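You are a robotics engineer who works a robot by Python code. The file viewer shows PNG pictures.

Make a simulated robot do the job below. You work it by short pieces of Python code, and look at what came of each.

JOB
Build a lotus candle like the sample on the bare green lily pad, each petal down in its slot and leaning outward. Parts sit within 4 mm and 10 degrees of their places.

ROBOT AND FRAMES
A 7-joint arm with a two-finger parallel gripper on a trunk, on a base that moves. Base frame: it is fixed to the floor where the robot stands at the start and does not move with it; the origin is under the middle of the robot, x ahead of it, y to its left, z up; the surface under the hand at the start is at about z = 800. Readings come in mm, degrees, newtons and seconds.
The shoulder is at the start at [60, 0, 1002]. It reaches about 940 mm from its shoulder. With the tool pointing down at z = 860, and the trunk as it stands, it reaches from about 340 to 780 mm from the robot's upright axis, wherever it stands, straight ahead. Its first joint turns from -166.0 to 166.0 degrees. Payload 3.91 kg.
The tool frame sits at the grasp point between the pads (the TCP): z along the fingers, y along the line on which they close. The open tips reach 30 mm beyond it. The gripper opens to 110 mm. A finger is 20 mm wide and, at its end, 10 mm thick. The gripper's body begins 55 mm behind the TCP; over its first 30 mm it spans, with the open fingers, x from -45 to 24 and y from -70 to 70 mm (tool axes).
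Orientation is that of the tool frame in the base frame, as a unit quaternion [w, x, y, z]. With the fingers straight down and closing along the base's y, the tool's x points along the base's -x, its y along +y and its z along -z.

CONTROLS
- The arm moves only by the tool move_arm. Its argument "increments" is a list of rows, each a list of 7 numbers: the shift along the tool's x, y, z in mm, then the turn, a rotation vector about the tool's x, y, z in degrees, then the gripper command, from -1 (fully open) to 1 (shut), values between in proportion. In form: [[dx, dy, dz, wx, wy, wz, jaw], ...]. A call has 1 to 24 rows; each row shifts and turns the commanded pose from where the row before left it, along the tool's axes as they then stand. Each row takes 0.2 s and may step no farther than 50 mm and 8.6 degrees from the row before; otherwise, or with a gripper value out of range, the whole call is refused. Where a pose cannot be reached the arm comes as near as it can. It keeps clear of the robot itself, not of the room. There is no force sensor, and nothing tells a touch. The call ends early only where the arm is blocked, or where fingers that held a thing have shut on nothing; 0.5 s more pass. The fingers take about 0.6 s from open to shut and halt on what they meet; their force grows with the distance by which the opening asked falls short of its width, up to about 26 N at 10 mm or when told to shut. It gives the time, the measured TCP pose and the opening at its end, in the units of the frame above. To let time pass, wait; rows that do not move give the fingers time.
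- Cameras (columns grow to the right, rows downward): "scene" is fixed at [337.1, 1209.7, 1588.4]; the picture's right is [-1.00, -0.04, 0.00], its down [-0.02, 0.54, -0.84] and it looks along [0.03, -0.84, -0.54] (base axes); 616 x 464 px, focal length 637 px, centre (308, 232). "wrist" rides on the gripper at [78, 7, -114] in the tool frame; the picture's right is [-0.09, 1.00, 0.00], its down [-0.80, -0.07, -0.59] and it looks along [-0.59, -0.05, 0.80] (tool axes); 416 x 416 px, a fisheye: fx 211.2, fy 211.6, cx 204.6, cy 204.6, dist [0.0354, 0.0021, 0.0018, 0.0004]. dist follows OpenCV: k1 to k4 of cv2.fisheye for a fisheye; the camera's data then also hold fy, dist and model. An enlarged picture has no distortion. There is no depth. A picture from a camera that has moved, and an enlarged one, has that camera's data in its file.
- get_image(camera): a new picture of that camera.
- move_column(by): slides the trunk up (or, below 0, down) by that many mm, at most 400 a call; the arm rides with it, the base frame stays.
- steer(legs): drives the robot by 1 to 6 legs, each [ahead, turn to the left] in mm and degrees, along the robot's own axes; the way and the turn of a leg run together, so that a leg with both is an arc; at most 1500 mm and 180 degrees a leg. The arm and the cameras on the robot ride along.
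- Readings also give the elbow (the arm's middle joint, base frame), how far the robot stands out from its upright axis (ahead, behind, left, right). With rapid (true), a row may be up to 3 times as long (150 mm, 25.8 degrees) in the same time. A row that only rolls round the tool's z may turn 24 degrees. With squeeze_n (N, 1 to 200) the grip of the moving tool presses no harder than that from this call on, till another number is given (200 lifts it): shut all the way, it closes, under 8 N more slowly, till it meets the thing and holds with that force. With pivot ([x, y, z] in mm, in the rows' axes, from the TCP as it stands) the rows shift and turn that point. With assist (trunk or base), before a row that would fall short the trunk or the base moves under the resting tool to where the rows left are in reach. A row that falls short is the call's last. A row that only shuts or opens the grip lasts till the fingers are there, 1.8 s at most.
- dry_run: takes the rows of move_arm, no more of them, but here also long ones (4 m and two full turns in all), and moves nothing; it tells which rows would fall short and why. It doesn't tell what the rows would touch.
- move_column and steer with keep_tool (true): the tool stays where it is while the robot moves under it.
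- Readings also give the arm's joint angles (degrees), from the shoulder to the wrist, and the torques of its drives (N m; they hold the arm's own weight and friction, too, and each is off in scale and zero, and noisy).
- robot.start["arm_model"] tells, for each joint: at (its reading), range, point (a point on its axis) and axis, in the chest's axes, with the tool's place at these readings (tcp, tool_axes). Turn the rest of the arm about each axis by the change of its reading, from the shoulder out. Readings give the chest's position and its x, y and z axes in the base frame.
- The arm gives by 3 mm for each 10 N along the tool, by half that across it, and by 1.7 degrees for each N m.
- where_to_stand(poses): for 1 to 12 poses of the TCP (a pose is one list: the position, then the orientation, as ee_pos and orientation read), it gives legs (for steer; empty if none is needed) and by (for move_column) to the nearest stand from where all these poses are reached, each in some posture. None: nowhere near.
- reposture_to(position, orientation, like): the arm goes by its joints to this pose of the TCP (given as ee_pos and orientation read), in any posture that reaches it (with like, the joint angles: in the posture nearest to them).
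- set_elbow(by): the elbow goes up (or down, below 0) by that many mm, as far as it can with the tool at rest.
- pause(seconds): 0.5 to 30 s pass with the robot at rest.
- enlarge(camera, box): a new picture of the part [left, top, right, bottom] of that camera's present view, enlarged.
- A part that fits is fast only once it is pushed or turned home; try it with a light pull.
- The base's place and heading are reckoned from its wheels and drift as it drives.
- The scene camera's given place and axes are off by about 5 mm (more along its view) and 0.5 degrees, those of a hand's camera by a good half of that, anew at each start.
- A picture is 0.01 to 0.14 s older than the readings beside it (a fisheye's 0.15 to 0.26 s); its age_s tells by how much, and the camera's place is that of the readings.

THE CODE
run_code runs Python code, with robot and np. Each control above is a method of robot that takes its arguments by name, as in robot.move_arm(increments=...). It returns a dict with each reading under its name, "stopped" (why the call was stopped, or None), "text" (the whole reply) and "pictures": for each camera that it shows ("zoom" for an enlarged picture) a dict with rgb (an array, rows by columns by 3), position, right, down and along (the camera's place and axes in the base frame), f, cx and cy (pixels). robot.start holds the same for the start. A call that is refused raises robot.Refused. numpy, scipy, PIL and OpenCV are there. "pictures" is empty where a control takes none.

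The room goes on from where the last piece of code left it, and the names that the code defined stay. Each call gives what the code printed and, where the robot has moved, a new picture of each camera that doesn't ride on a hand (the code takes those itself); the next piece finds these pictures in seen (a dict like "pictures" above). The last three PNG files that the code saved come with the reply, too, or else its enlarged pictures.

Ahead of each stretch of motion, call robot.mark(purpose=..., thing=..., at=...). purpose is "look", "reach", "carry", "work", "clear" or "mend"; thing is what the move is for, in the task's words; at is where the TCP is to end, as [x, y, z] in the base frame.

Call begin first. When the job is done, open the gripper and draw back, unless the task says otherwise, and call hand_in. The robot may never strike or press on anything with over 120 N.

Request:
begin()

```text
The code runs in /workdir/runs/start0.
clock: 0.0
ee_pos: [338.5, 235.6, 1062.9]
orientation: [0.0, 0.0, 1.0, 0.0]
finger_gap: 110.1
joint angles: [-20.2, -1.0, 19.9, 116.2, 0.4, 64.8, 39.9]
joint torques: [-0.27, -8.63, 0.34, -8.28, -0.09, 0.0, 0.14]
elbow: [81.6, 23.6, 1381.8]
trunk travel left (down, up): [-447.0, 163.0]
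robot x, y, heading: [0.2, 0.5, 0.0]
stands out: [394.0, 250.0, 306.0, 258.0]
chest position: [-0.8, -0.4, 1001.7]
chest axes: [[1.0, 0.0, 0.0], [0.0, 1.0, -0.0001], [0.0, 0.0001, 1.0]]
at 0 s; pictures: scene
```

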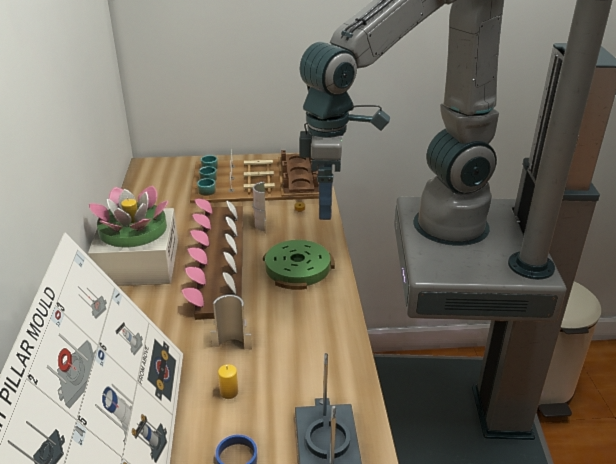

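```python
from PIL import Image
import json
print(robot.start.keys())
print(robot.start['arm_model'])
def save(p,name):
    Image.fromarray(np.asarray(p['rgb']).astype('uint8')).save(name)
r=robot.enlarge(camera='scene',box=[80,170,190,280]); save(r['pictures']['zoom'],'a.png'); print(r['text']); print({k:v for k,v in r['pictures']['zoom'].items() if k!='rgb'}, r['pictures']['zoom']['rgb'].shape)
zs=r['pictures']['zoom']
r=robot.enlarge(camera='scene',box=[160,185,300,325]); save(r['pictures']['zoom'],'b.png'); zr=r['pictures']['zoom']
r=robot.enlarge(camera='scene',box=[245,195,350,300]); save(r['pictures']['zoom'],'c.png'); zp=r['pictures']['zoom']
```

```text
dict_keys(['stopped', 'text', 'clock', 'ee_pos', 'orientation', 'finger_gap', 'joint angles', 'joint torques', 'elbow', 'trunk travel left (down, up)', 'robot x, y, heading', 'stands out', 'chest position', 'chest axes', 'pictures', 'arm_model'])
{'at': [-20.2, -1.02, 19.89, 116.17, 0.38, 64.79, 39.93], 'range': [[-164.0, 164.0], [-84.0, 118.0], [-147.0, 147.0], [2.0, 147.0], [-164.0, 164.0], [-115.0, 115.0], [-172.0, 172.0]], 'point': [[60.0, -0.1, -159.9], [60.0, -0.1, 0.1], [58.1, -0.9, 114.0], [82.6, 21.8, 380.6], [172.5, 97.4, 367.1], [337.6, 235.6, 265.8], [337.6, 235.6, 195.8]], 'axis': [[0.0, 0.0001, -1.0], [-0.3453, 0.9385, 0.0001], [-0.0167, -0.0063, 0.9998], [-0.644, 0.765, -0.0059], [0.6938, 0.5807, -0.4259], [-0.6418, 0.7669, 0.0001], [0.0, 0.0002, -1.0]], 'slides': [False, False, False, False, False, False, False], 'tcp': [337.6, 235.6, 60.8], 'tool_axes': [[-1.0, 0.0, 0.0], [0.0, 1.0, 0.0002], [0.0, 0.0002, -1.0]]}
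4.22 times; it has an f, cx and cy of its own
{'position': array([ 337.1, 1209.7, 1588.4]), 'right': array([-0.9992, -0.039 ,  0.    ]), 'down': array([-0.0211,  0.5413, -0.8406]), 'along': array([ 0.0328, -0.84  , -0.5417]), 'f': 2688.7, 'cx': 1037.7, 'cy': 261.5, 'age_s': 0.024} (464, 616, 3)
at 0 s; pictures: a.png, b.png, c.png
```

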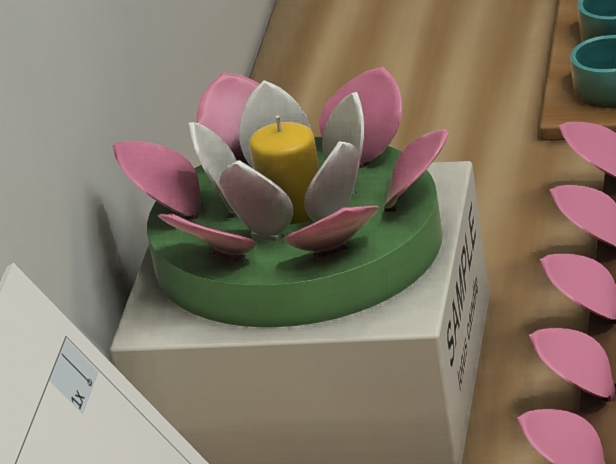

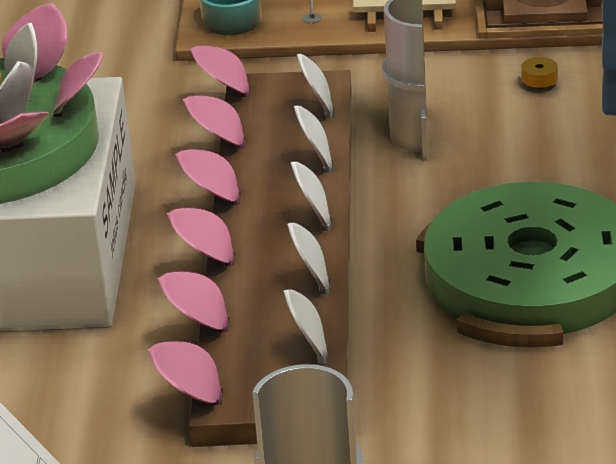

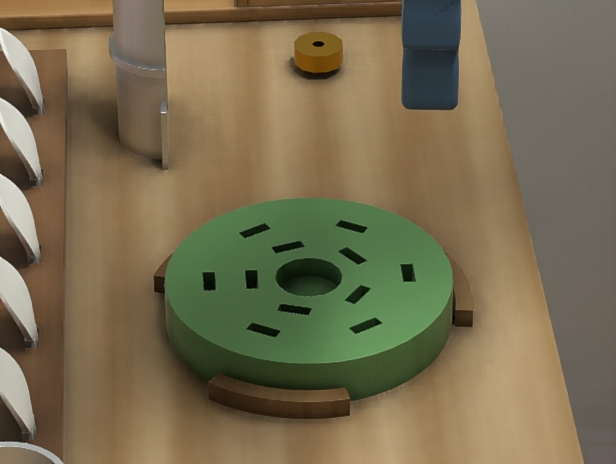

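```python
r=robot.get_image(camera='wrist'); w0=r['pictures']['wrist']; print({k:v for k,v in w0.items() if k!='rgb'})
Image.fromarray(w0['rgb']).resize((832,832),Image.LANCZOS).save('a.png')
r=robot.enlarge(camera='scene',box=[0,225,240,464]); save(r['pictures']['zoom'],'b.png')
r=robot.enlarge(camera='scene',box=[185,285,385,464]); save(r['pictures']['zoom'],'c.png')
```

```text
{'position': array([ 261.1,  242.7, 1175.6]), 'right': array([8.830e-02, 9.961e-01, 3.000e-04]), 'down': array([ 0.801 , -0.0712,  0.5944]), 'along': array([ 0.5921, -0.0523, -0.8042]), 'f': 211.2, 'cx': 204.6, 'cy': 204.6, 'fy': 211.6, 'dist': array([0.0354, 0.0021, 0.0018, 0.0004]), 'model': 'fisheye', 'age_s': 0.213}
at 0 s; pictures: a.png, b.png, c.png
```

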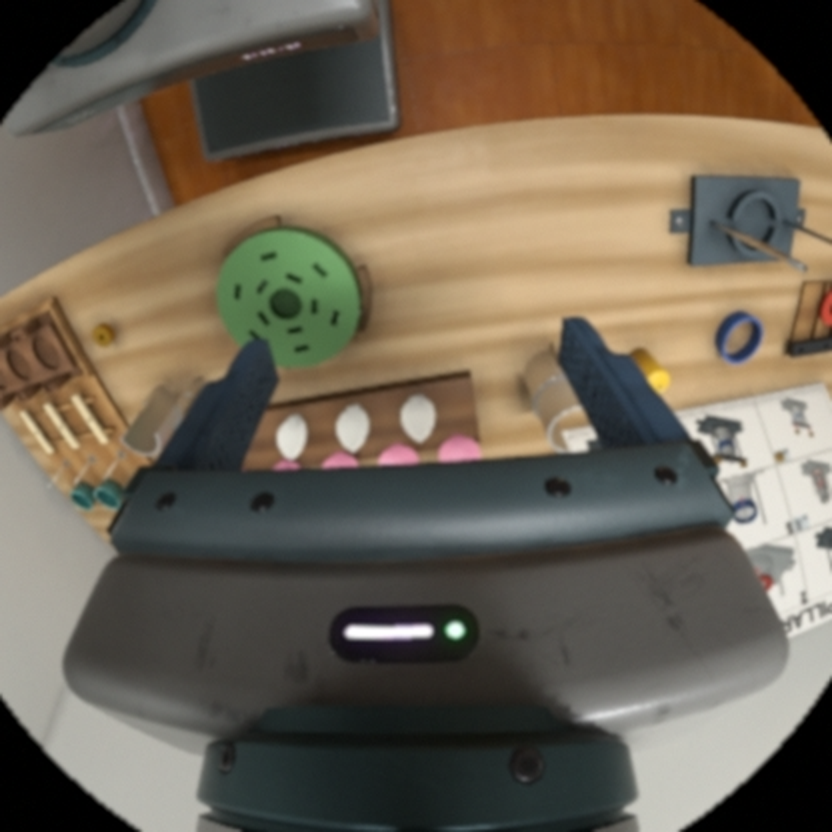

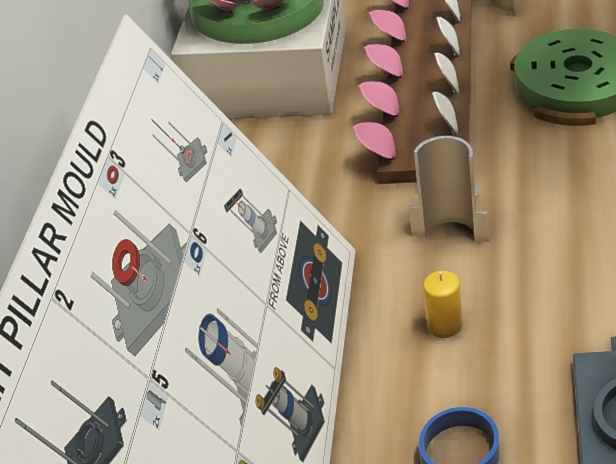

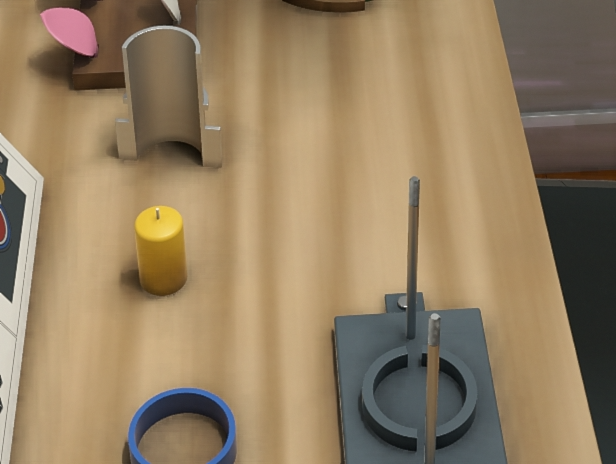

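```python
import cv2
from scipy.spatial.transform import Rotation as Rot
def Z(cam,box,name=None):
    p=robot.enlarge(camera=cam,box=list(box))['pictures']['zoom']
    if name: save(p,name)
    return p
def axes(p):
    M=np.array([p['right'],p['down'],p['along']],float).T
    u,s,vt=np.linalg.svd(M); return u@vt
def ray(p,u,v):
    if p.get('model')=='fisheye':
        K=np.array([[p['f'],0,p['cx']],[0,p['fy'],p['cy']],[0,0,1]])
        x=cv2.fisheye.undistortPoints(np.array([[[u,v]]],float),K,np.array(p['dist'],float))[0,0]
        d=np.array([x[0],x[1],1])
    else:
        d=np.array([(u-p['cx'])/p['f'],(v-p['cy'])/p.get('fy',p['f']),1])
    d=axes(p)@d
    return np.array(p['position'],float),d/np.linalg.norm(d)
def onz(p,u,v,z):
    o,d=ray(p,u,v); return o+d*(z-o[2])/d[2]
def proj(p,X):
    X=np.atleast_2d(X); c=(X-np.array(p['position']))@axes(p)
    if p.get('model')=='fisheye':
        K=np.array([[p['f'],0,p['cx']],[0,p['fy'],p['cy']],[0,0,1]])
        return cv2.fisheye.projectPoints(c[None].astype(float),np.zeros(3),np.zeros(3),K,np.array(p['dist'],float))[0][0]
    return np.c_[p['f']*c[:,0]/c[:,2]+p['cx'],p.get('fy',p['f'])*c[:,1]/c[:,2]+p['cy']]
def tri(*rays):
    A=np.zeros((3,3));b=np.zeros(3)
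    for o,d in rays:
        P=np.eye(3)-np.outer(d,d);A+=P;b+=P@o
    X=np.linalg.solve(A,b)
    return X,[round(float(np.linalg.norm(np.cross(X-o,d))),2) for o,d in rays]
np.set_printoptions(precision=2,suppress=True)
wp=Z('wrist',[100,105,190,195],'a.png'); print({k:v for k,v in wp.items() if k!='rgb'})
wr=Z('wrist',[120,165,250,250],'b.png')
wc=Z('wrist',[255,150,345,240],'c.png')
```

```text
{'position': array([ 261.1,  242.7, 1175.6]), 'right': array([0.09, 1.  , 0.  ]), 'down': array([ 0.8 , -0.07,  0.59]), 'along': array([ 0.59, -0.05, -0.8 ]), 'f': 819.6, 'cx': 472.4, 'cy': 450.9, 'age_s': 0.213}
at 0 s; pictures: a.png, b.png, c.png
```

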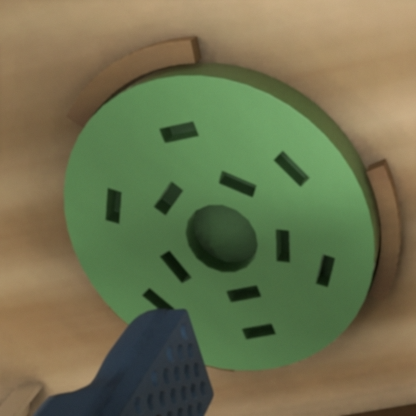

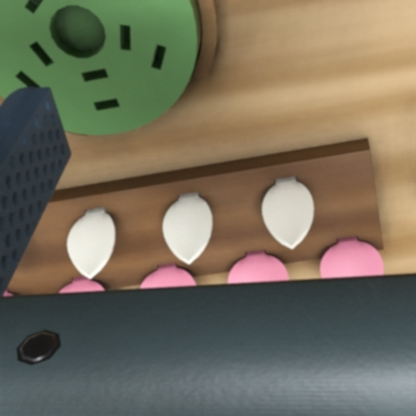

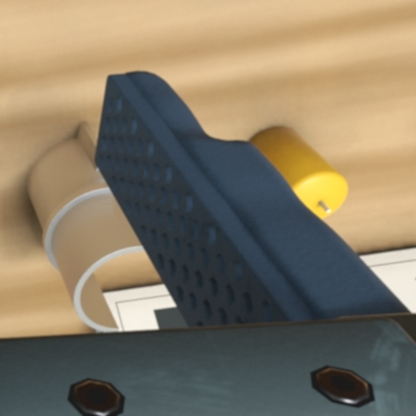

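```python
from scipy import ndimage as ndi
sp=Z('scene',[260,222,338,300],'a.png')
def slots(p,thr=0.62,minA=20):
    im=p['rgb'].astype(float)
    g=im[...,1]
    green=(im[...,1]>im[...,0]*1.12)&(im[...,1]>im[...,2]*1.15)
    green=ndi.binary_fill_holes(ndi.binary_closing(green,iterations=2))
    bg=ndi.median_filter(g,size=41)
    m=(g<thr*bg)&green
    lab,n=ndi.label(m); out=[]
    for i in range(1,n+1):
        yy,xx=np.nonzero(lab==i)
        if len(xx)>=minA: out.append((xx.mean(),yy.mean(),len(xx),np.c_[xx,yy]))
    return out
ss=slots(sp); sw=slots(wp)
for s in ss: print('s',np.array(s[:3]),onz(sp,s[0],s[1],828))
for s in sw: print('w',np.array(s[:3]),onz(wp,s[0],s[1],828))
s1=Z('scene',[175,245,253,323],'b.png')
s2=Z('scene',[180,190,258,268],'c.png')
```

```text
s [357.39 144.   365.  ] [382.42  86.44 828.  ]
s [227.12 149.59 369.  ] [428.76  91.82 828.  ]
s [271.6  171.41 380.  ] [412.08 104.93 828.  ]
s [358.48 183.52 384.  ] [381.05 111.26 828.  ]
s [433.38 206.32 393.  ] [354.36 124.22 828.  ]
s [267.18 213.01 428.  ] [412.11 130.53 828.  ]
s [335.98 214.75 270.  ] [388.12 130.64 828.  ]
s [222.83 215.08 398.  ] [427.46 132.38 828.  ]
s [165.59 217.42 389.  ] [447.25 134.57 828.  ]
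s [365.67 235.37 399.  ] [377.32 142.59 828.  ]
s [280.6 255.5 430. ] [406.  155.6 828. ]
s [376.2  277.35 429.  ] [372.81 167.01 828.  ]
s [238.93 283.19 443.  ] [419.21 172.18 828.  ]
s [275.82 360.36 135.  ] [404.21 214.65 828.  ]
w [178.53 131.8  477.  ] [344.52 114.59 828.  ]
w [290.79 168.24 425.  ] [363.14 157.13 828.  ]
w [236.9 183.8 414. ] [367.57 132.88 828.  ]
w [168.09 198.2  399.  ] [371.03 101.85 828.  ]
w [113.11 205.48 408.  ] [372.05  77.23 828.  ]
w [195.71 215.29  65.  ] [379.45 111.49 828.  ]
w [282.59 245.53 376.  ] [396.37 146.02 828.  ]
w [217.24 258.39 617.  ] [399.74 115.41 828.  ]
w [175.06 266.24 365.  ] [401.73  95.39 828.  ]
w [325.01 270.36 342.  ] [409.69 162.52 828.  ]
w [243.49 293.26 339.  ] [417.52 122.83 828.  ]
w [155.37 298.96 237.  ] [416.73  81.39 828.  ]
w [258.42 330.99 311.  ] [437.33 124.95 828.  ]
at 0 s; pictures: a.png, b.png, c.png
```

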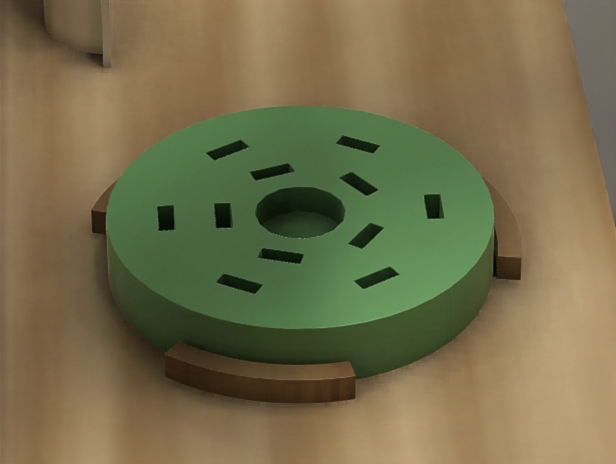

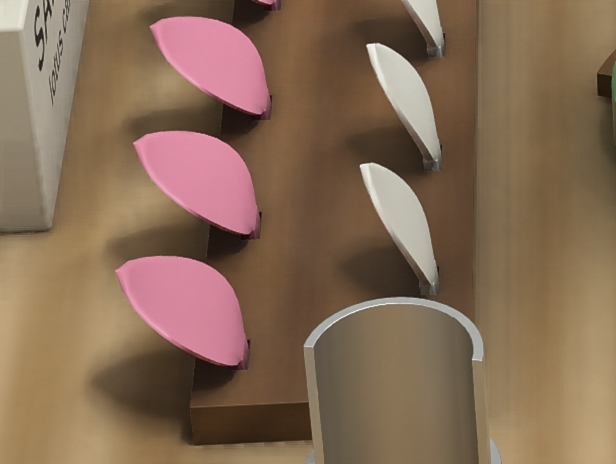

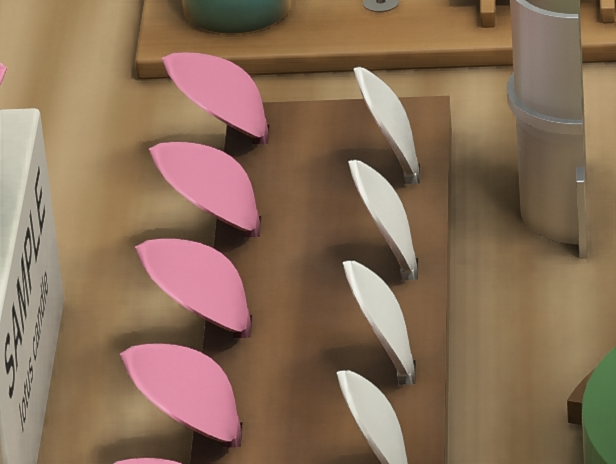

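```python
sf0=Z('scene',[290,155,366,231],'a.png')
wl0=Z('wrist',[75,160,155,240]); wr0=Z('wrist',[270,150,350,230])
def big(p,name,s=2):
    im=Image.fromarray(p['rgb']); im.resize((im.width*s,im.height*s),Image.BICUBIC).save(name)
big(wl0,'b.png'); big(wr0,'c.png')
for p in (sf0,wl0,wr0): print(p['f'],p['cx'],p['cy'])
print(repr(w0['right']),repr(w0['down']),w0['along'].tolist(),w0['position'].tolist(), robot.start['ee_pos'], robot.start['orientation'])
r=robot.get_image(camera='wrist'); print(r.keys()); print(r['text'])
```

```text
3891.6 185.9 470.1
896.5 629.9 230.5
824.5 -263.4 276.8
array([0.09, 1.  , 0.  ]) array([ 0.8 , -0.07,  0.59]) [0.5921, -0.0523, -0.8042] [261.1, 242.7, 1175.6] [338.5, 235.6, 1062.9] [0.0, 0.0, 1.0, 0.0]
dict_keys(['stopped', 'text', 'taken', 'pictures'])
taken
at 0 s; pictures: a.png, b.png, c.png
```

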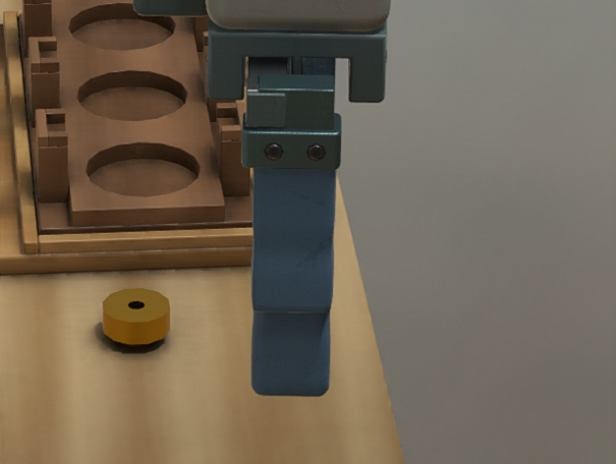

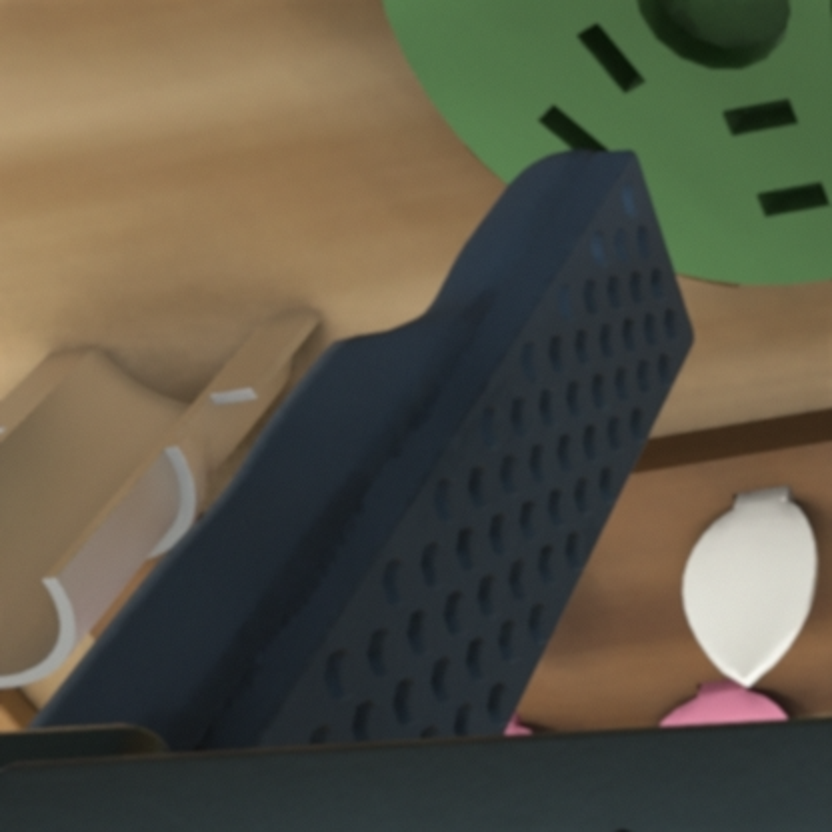

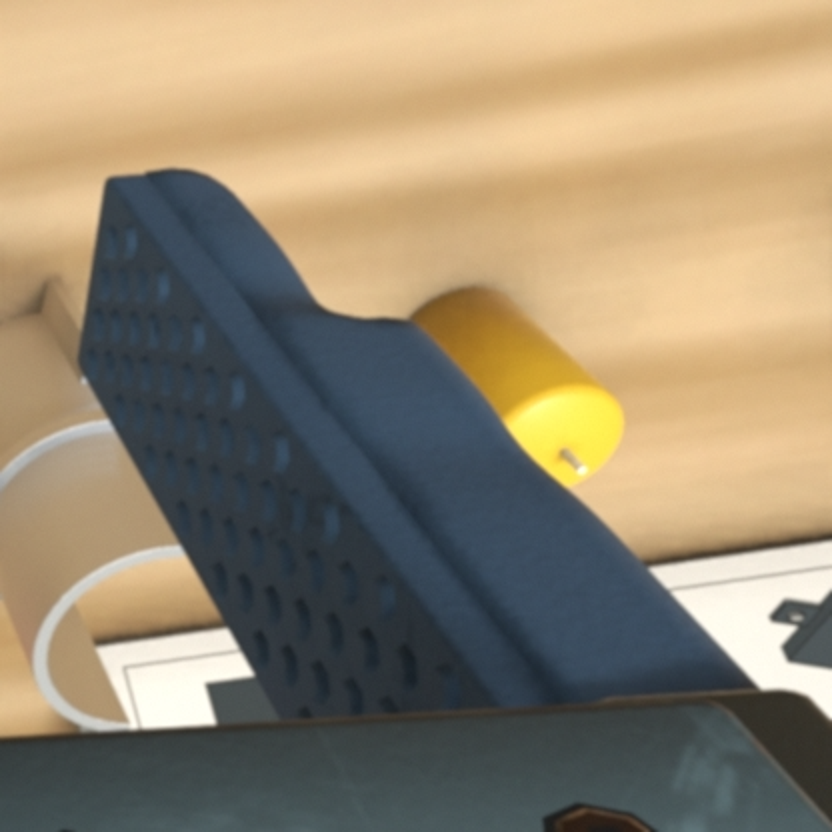

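```python
def Rq(q): return Rot.from_quat([q[1],q[2],q[3],q[0]]).as_matrix()
P0=np.array(robot.start['ee_pos']);R0=Rq(robot.start['orientation'])
for p,pts,obs in ((wl0,[[10,-55,30],[-10,-55,30]],[[317,74.5],[346.7,169.7]]),(wr0,[[10,55,30],[-10,55,30]],[[52.7,88.7],[39.2,179.7]]),(sf0,[[10,-55,30],[-10,-55,30],[10,65,30],[-10,65,30],[10,55,30],[-10,55,30]],None)):
    X=P0+np.array(pts)@R0.T
    print(proj(p,X),obs)
sA=Z('scene',[85,175,163,253]); sB=Z('scene',[110,200,188,290])
big(sA,'a.png'); big(sB,'b.png'); big(s1,'c.png')
```

```text
[[312.28  80.56]
 [343.77 175.62]] [[317, 74.5], [346.7, 169.7]]
[[ 27.18  91.25]
 [ 15.08 185.19]] [[52.7, 88.7], [39.2, 179.7]]
[[348.7  169.81]
 [281.89 168.57]
 [347.01 378.89]
 [273.87 377.4 ]
 [347.16 359.96]
 [274.6  358.5 ]] None
at 0 s; pictures: a.png, b.png, c.png
```

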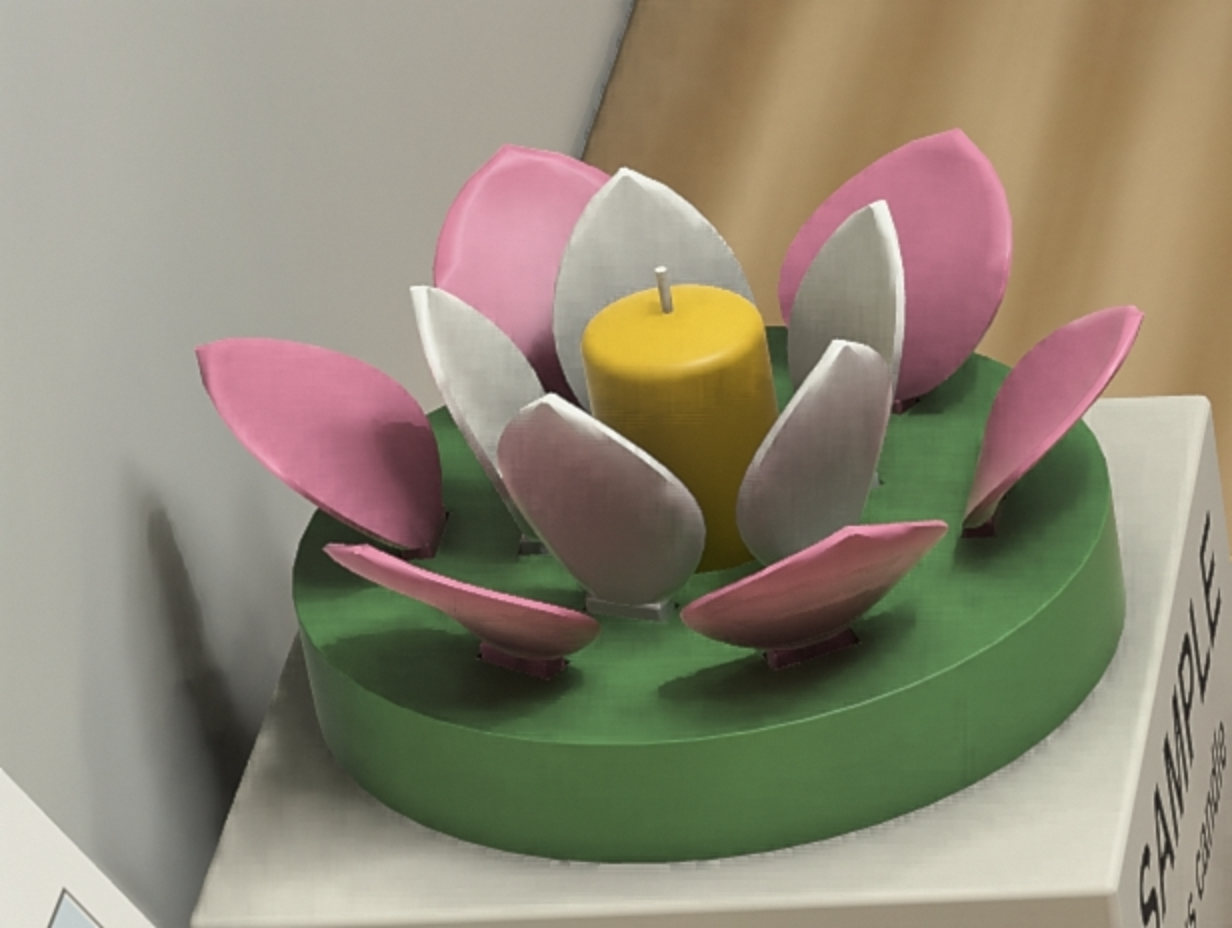

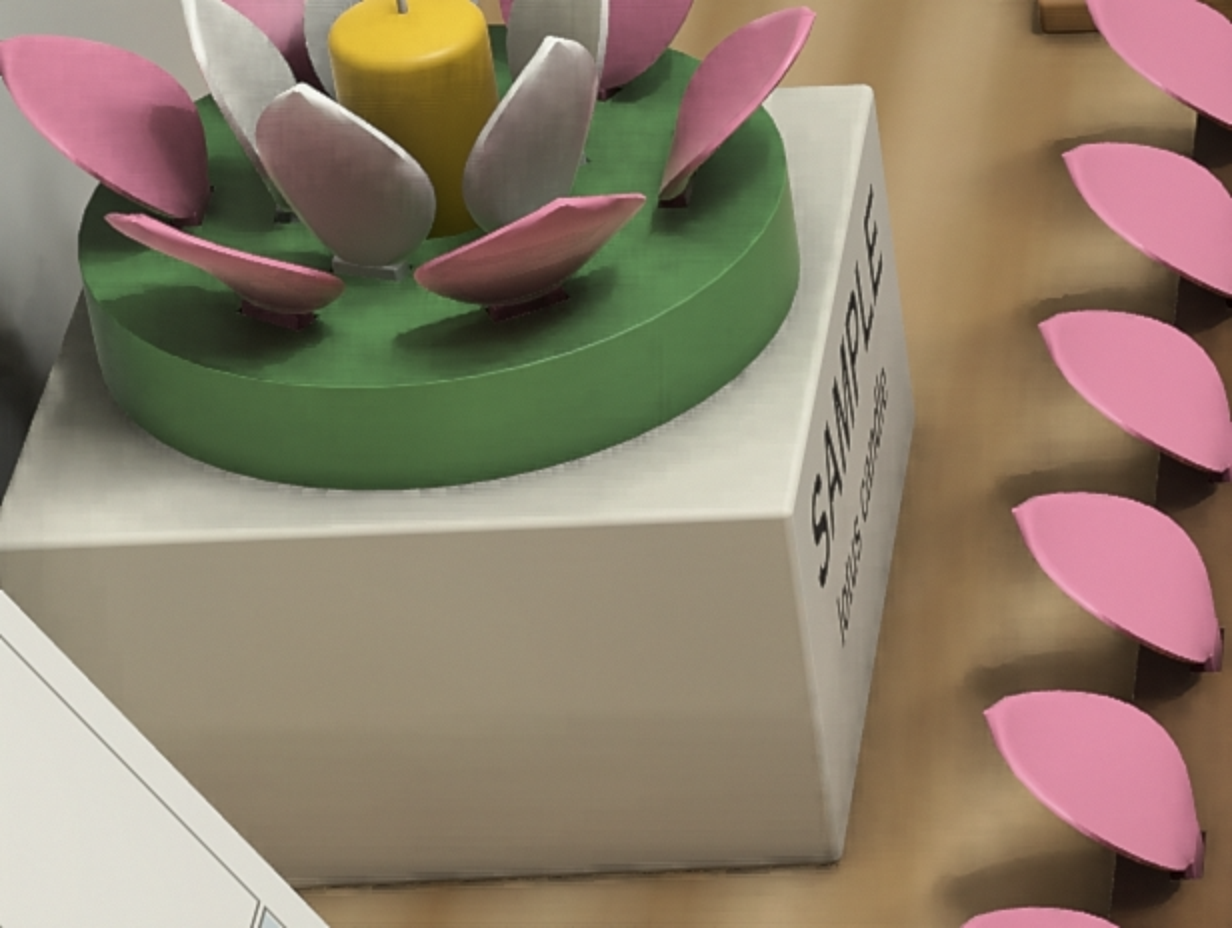

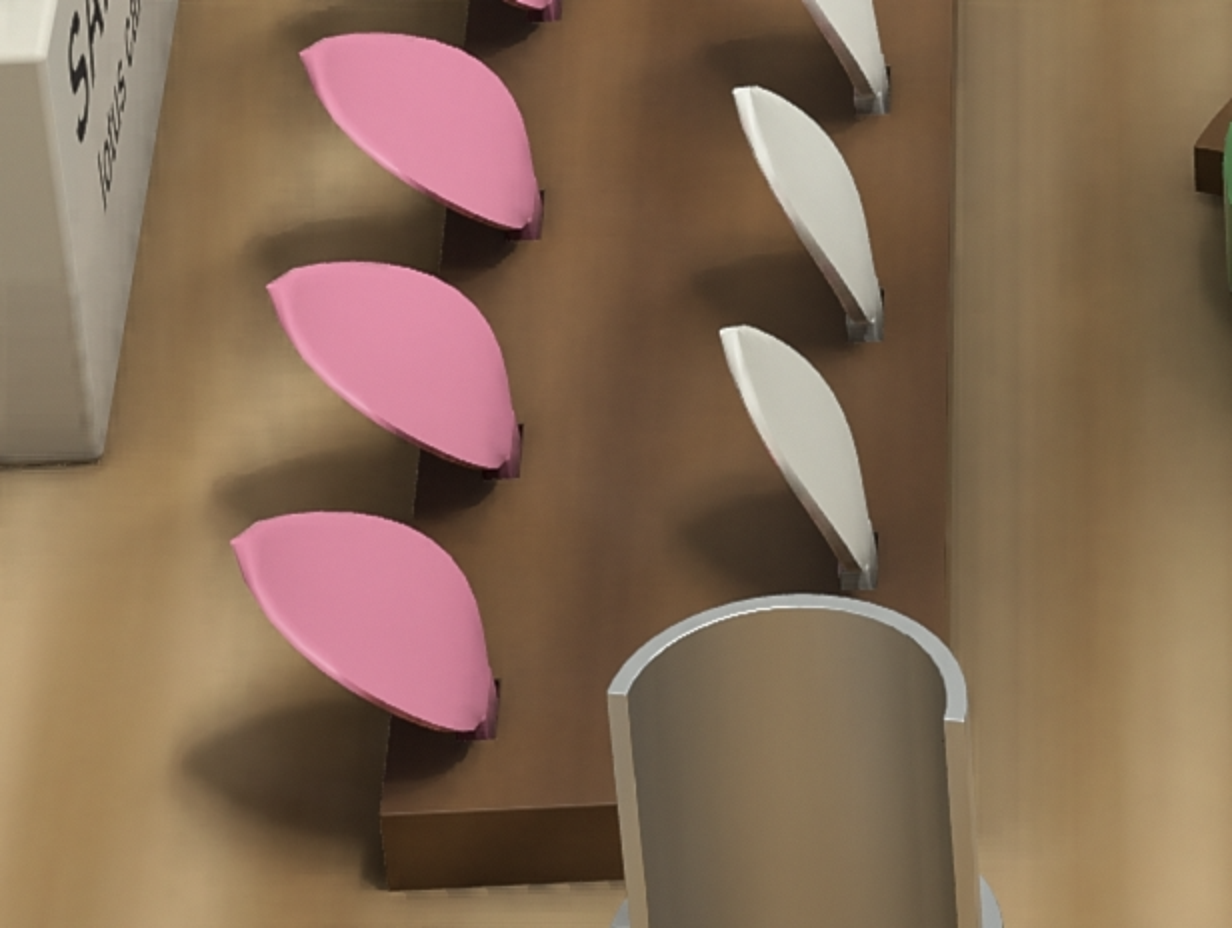

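```python
from scipy.optimize import least_squares
wr2=Z('wrist',[185,175,255,245]); big(wr2,'a.png')
wr3=Z('wrist',[130,180,200,250]); big(wr3,'b.png')
sc=Z('scene',[195,325,273,403]); big(sc,'c.png')
sm1=Z('scene',[195,280,273,358]); sm2=Z('scene',[225,165,303,243])
wall0=[Z('wrist',b) for b in ([10,140,110,240],[330,80,416,190],[0,200,90,290])]
```

```text
at 0 s; pictures: a.png, b.png, c.png
```

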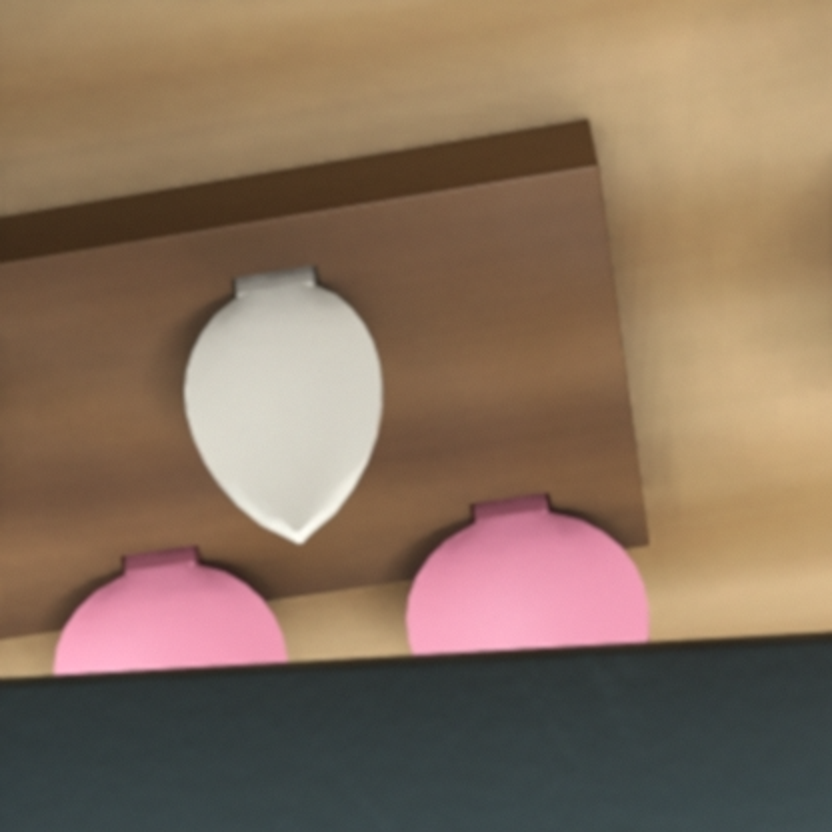

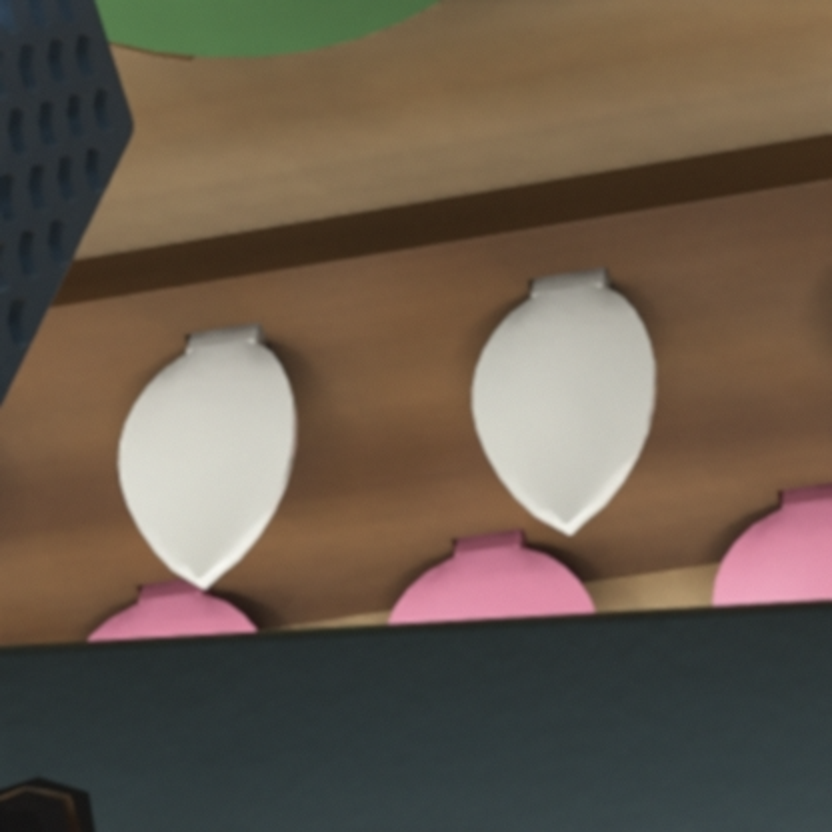

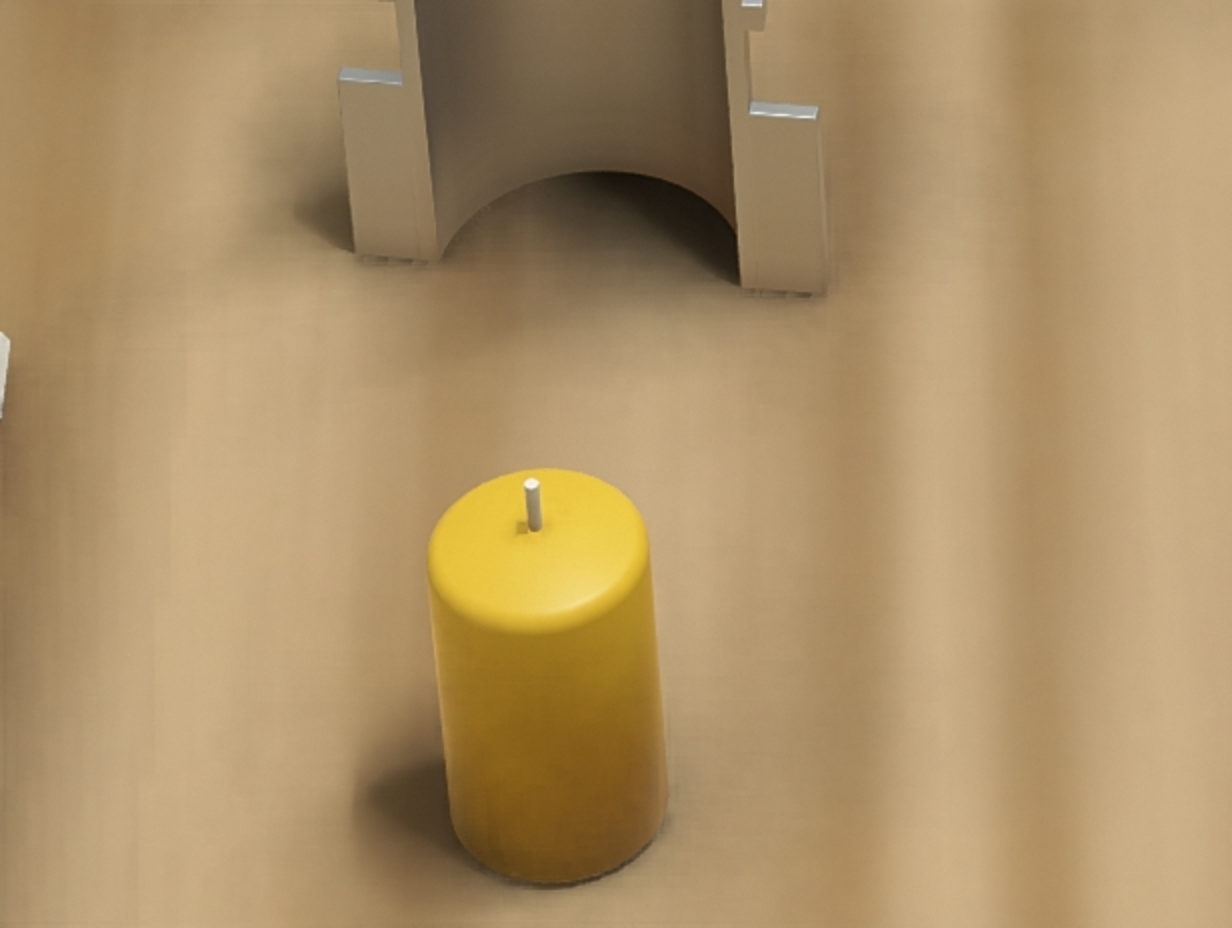

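```python
PAR={}; PRI={}; OBS=[]; EXTRA=[]
def addp(n,v,s=1e3):
    v=np.atleast_1d(np.array(v,float)); PAR[n]=v.copy(); PRI[n]=(v.copy(),np.ones_like(v)*np.array(s,float))
addp('sc',np.zeros(6),[5,5,8,.5,.5,.5]); addp('wr',np.zeros(6),[3,3,5,.3,.3,.3])
addp('pad',[398,118,820,26,46,6,6]); addp('tz',800,2)
def cam(p,Q=None):
    Q=Q or PAR
    if '_A' not in p: p['_A']=axes(p)
    A=p['_A']; o=np.array(p['position'],float)
    e=Q['sc'] if o[1]>1000 else Q['wr']
    o=o+A@e[:3]; A=A@Rot.from_rotvec(np.radians(e[3:])).as_matrix()
    k=p.get('pose')
    if k in Q:
        e=Q[k]; o=o+e[:3]; A=Rot.from_rotvec(np.radians(e[3:])).as_matrix()@A
    return o,A
def pj(p,X,Q=None):
    o,A=cam(p,Q); c=(np.atleast_2d(X)-o)@A
    return np.c_[p['f']*c[:,0]/c[:,2]+p['cx'],p['f']*c[:,1]/c[:,2]+p['cy']]
def ry(p,u,v):
    o,A=cam(p); d=A@np.array([(u-p['cx'])/p['f'],(v-p['cy'])/p['f'],1]); return o,d/np.linalg.norm(d)
def oz(p,u,v,z):
    o,d=ry(p,u,v); return o+d*(z-o[2])/d[2]
def slot_az(kind,i,Q=None):
    q=(Q or PAR)['pad']; return q[5]+72*i if kind=='w' else q[6]+60*i
def slot(kind,i,Q=None):
    q=(Q or PAR)['pad']; a=np.radians(slot_az(kind,i,Q)); r=q[3] if kind=='w' else q[4]
    return np.array([q[0]+r*np.cos(a),q[1]+r*np.sin(a),q[2]])
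ALLS=[('w',i) for i in range(5)]+[('p',i) for i in range(6)]
def solve(verbose=True):
    names=list(PAR); idx=np.cumsum([0]+[len(PAR[n]) for n in names])
    def un(x): return {n:x[idx[i]:idx[i+1]] for i,n in enumerate(names)}
    def res(x):
        Q=un(x); r=[(Q[n]-PRI[n][0])/PRI[n][1] for n in names]
        for (nm,p,fn,uv,s) in OBS: r.append(((pj(p,fn(Q),Q)-uv)/s).ravel())
        for fn in EXTRA: r.append(np.atleast_1d(fn(Q)))
        return np.concatenate(r)
    S=least_squares(res,np.concatenate([PAR[n] for n in names]),loss='soft_l1',f_scale=2)
    PAR.update({k:v.copy() for k,v in un(S.x).items()})
    sd=un(np.sqrt(np.diag(np.linalg.inv(S.jac.T@S.jac))))
    if verbose:
        for n in names: print(n,PAR[n],'+-',sd[n])
        for (nm,p,fn,uv,s) in OBS:
            d=pj(p,fn(PAR))-uv; print('  ',nm,'rms %.2f'%np.sqrt((d**2).mean()),end=';')
        print()
def match_slots(p,sl,off,z,tol=4):
    ks=[];uv=[]
    for s in sl:
        X=oz(p,s[0]+.5,s[1]+.5,z)+off
        d=[np.linalg.norm((slot(*k)-X)[:2]) for k in ALLS]; j=int(np.argmin(d))
        if d[j]<tol: ks.append(ALLS[j]); uv.append([s[0]+.5,s[1]+.5])
    return ks,np.array(uv)
def obs_slots(nm,p,ks,uv,s=0.5): OBS.append((nm,p,lambda Q,ks=ks:np.array([slot(*k,Q) for k in ks]),uv,s))
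ks,uv=match_slots(sp,ss,np.array([-2.8,-11.3,0]),828); print(ks); obs_slots('sp',sp,ks,uv)
ks,uv=match_slots(wp,[s for s in sw if s[2]>300],np.array([7,-1.5,0]),828); print(ks); obs_slots('wp',wp,ks,uv)
def pt(n,init,*obs,s=0.8):
    if n not in PAR: addp(n,init)
    for p,u,v in obs: OBS.append((n,p,lambda Q,n=n:Q[n],np.array([[u,v]],float),s))
def fing(nm,p,P,R,pts,uv,s=1.5): OBS.append((nm,p,lambda Q:P+(np.array(pts)+Q['f0'])@R.T,np.array(uv,float),s))
addp('f0',[0,0,0],[.5,.5,.8])
fing('fl',wl0,P0,R0,[[10,-55,30],[-10,-55,30]],[[317.5,75],[347,170]])
fing('fr',wr0,P0,R0,[[10,55,30],[-10,55,30]],[[53,89],[39.5,180]])
fing('fs',sf0,P0,R0,[[0,64,29]],[[290.5,395.5]],np.array([1,4]))
pt('w0tip',[520,240,865],(wr2,300/2,545/2),(s1,722/2,330/2))
pt('w1tip',[520,190,865],(wr3,570/2,536/2),(s1,734/2,91/2))
pt('rkB',[570,290,820],(wr2,649/2,545/2),(s1,381/2,815/2))
pt('rkA',[490,290,820],(wr2,597/2,165/2))
OBS.append(('rkAb',wr2,lambda Q:np.r_[Q['rkA'][:2],Q['tz']],np.array([[589/2,119/2]]),.8))
OBS.append(('rkBb',s1,lambda Q:np.r_[Q['rkB'][:2],Q['tz']],np.array([[388/2,890/2]]),.8))
EXTRA.append(lambda Q:(Q['rkA'][2]-Q['rkB'][2])/0.05)
pt('wick',[480,480,860],(wr0,583/2,470/2),(sc,531.5/2,484/2))
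pt('p0c',[560,270,820],(wr2,549/2,493/2),(s1,495/2,738/2))
pt('p0d',[560,260,820],(wr2,472/2,504/2),(s1,501/2,679/2))
pt('p1c',[560,220,820],(wr2,198/2,545/2),(s1,519/2,476/2))
pt('p2c',[560,170,820],(wr3,522/2,531/2),(s1,541/2,238/2))
for n in ('p0c','p0d','p1c','p2c'): EXTRA.append(lambda Q,n=n:(Q[n][2]-Q['rkB'][2])/0.05)
solve()
big(sm1,'a.png');big(sm2,'b.png');big(wall0[0],'c.png')
```

```text
[('p', 4), ('p', 5), ('w', 4), ('w', 3), ('p', 3), ('w', 0), ('p', 0), ('w', 2), ('w', 1), ('p', 2), ('p', 1)]
[('p', 3), ('p', 2), ('w', 2), ('w', 3), ('p', 4), ('w', 1), ('w', 4), ('p', 1), ('w', 0), ('p', 0)]
sc [ 1.38 -6.63 10.64 -0.09  0.24 -0.13] +- [2.6  2.34 5.   0.1  0.14 0.14]
wr [-1.59  0.    5.26  0.02 -0.27 -0.4 ] +- [0.81 0.75 0.79 0.14 0.21 0.14]
pad [394.24 115.52 824.21  26.88  46.78   6.62   6.64] +- [0.95 1.17 1.5  0.14 0.22 0.22 0.18]
tz [800.62] +- [1.59]
f0 [0.01 0.1  0.07] +- [0.49 0.5  0.76]
w0tip [531.02 227.17 863.87] +- [1.28 1.08 1.35]
w1tip [539.07 159.81 863.42] +- [1.38 1.21 1.38]
rkB [578.26 291.73 816.  ] +- [1.51 1.27 1.54]
rkA [491.39 281.52 816.  ] +- [1.17 1.11 1.54]
wick [488.72 468.77 861.03] +- [1.17 1.43 1.45]
p0c [563.57 272.56 816.  ] +- [1.45 1.24 1.54]
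p0d [565.14 258.   816.  ] +- [1.47 1.25 1.54]
p1c [571.29 205.36 816.  ] +- [1.53 1.33 1.54]
p2c [579.21 137.89 816.  ] +- [1.63 1.5  1.54]
   sp rms 0.12;   wp rms 0.17;   fl rms 1.61;   fr rms 2.49;   fs rms 3.15;   w0tip rms 0.22;   w0tip rms 0.21;   w1tip rms 0.14;   w1tip rms 0.14;   rkB rms 0.53;   rkB rms 0.32;   rkA rms 0.35;   rkAb rms 0.36;   rkBb rms 0.52;   wick rms 0.28;   wick rms 0.16;   p0c rms 0.10;   p0c rms 0.11;   p0d rms 0.19;   p0d rms 0.25;   p1c rms 0.34;   p1c rms 0.47;   p2c rms 0.29;   p2c rms 0.19;
at 0 s; pictures: a.png, b.png, c.png
```

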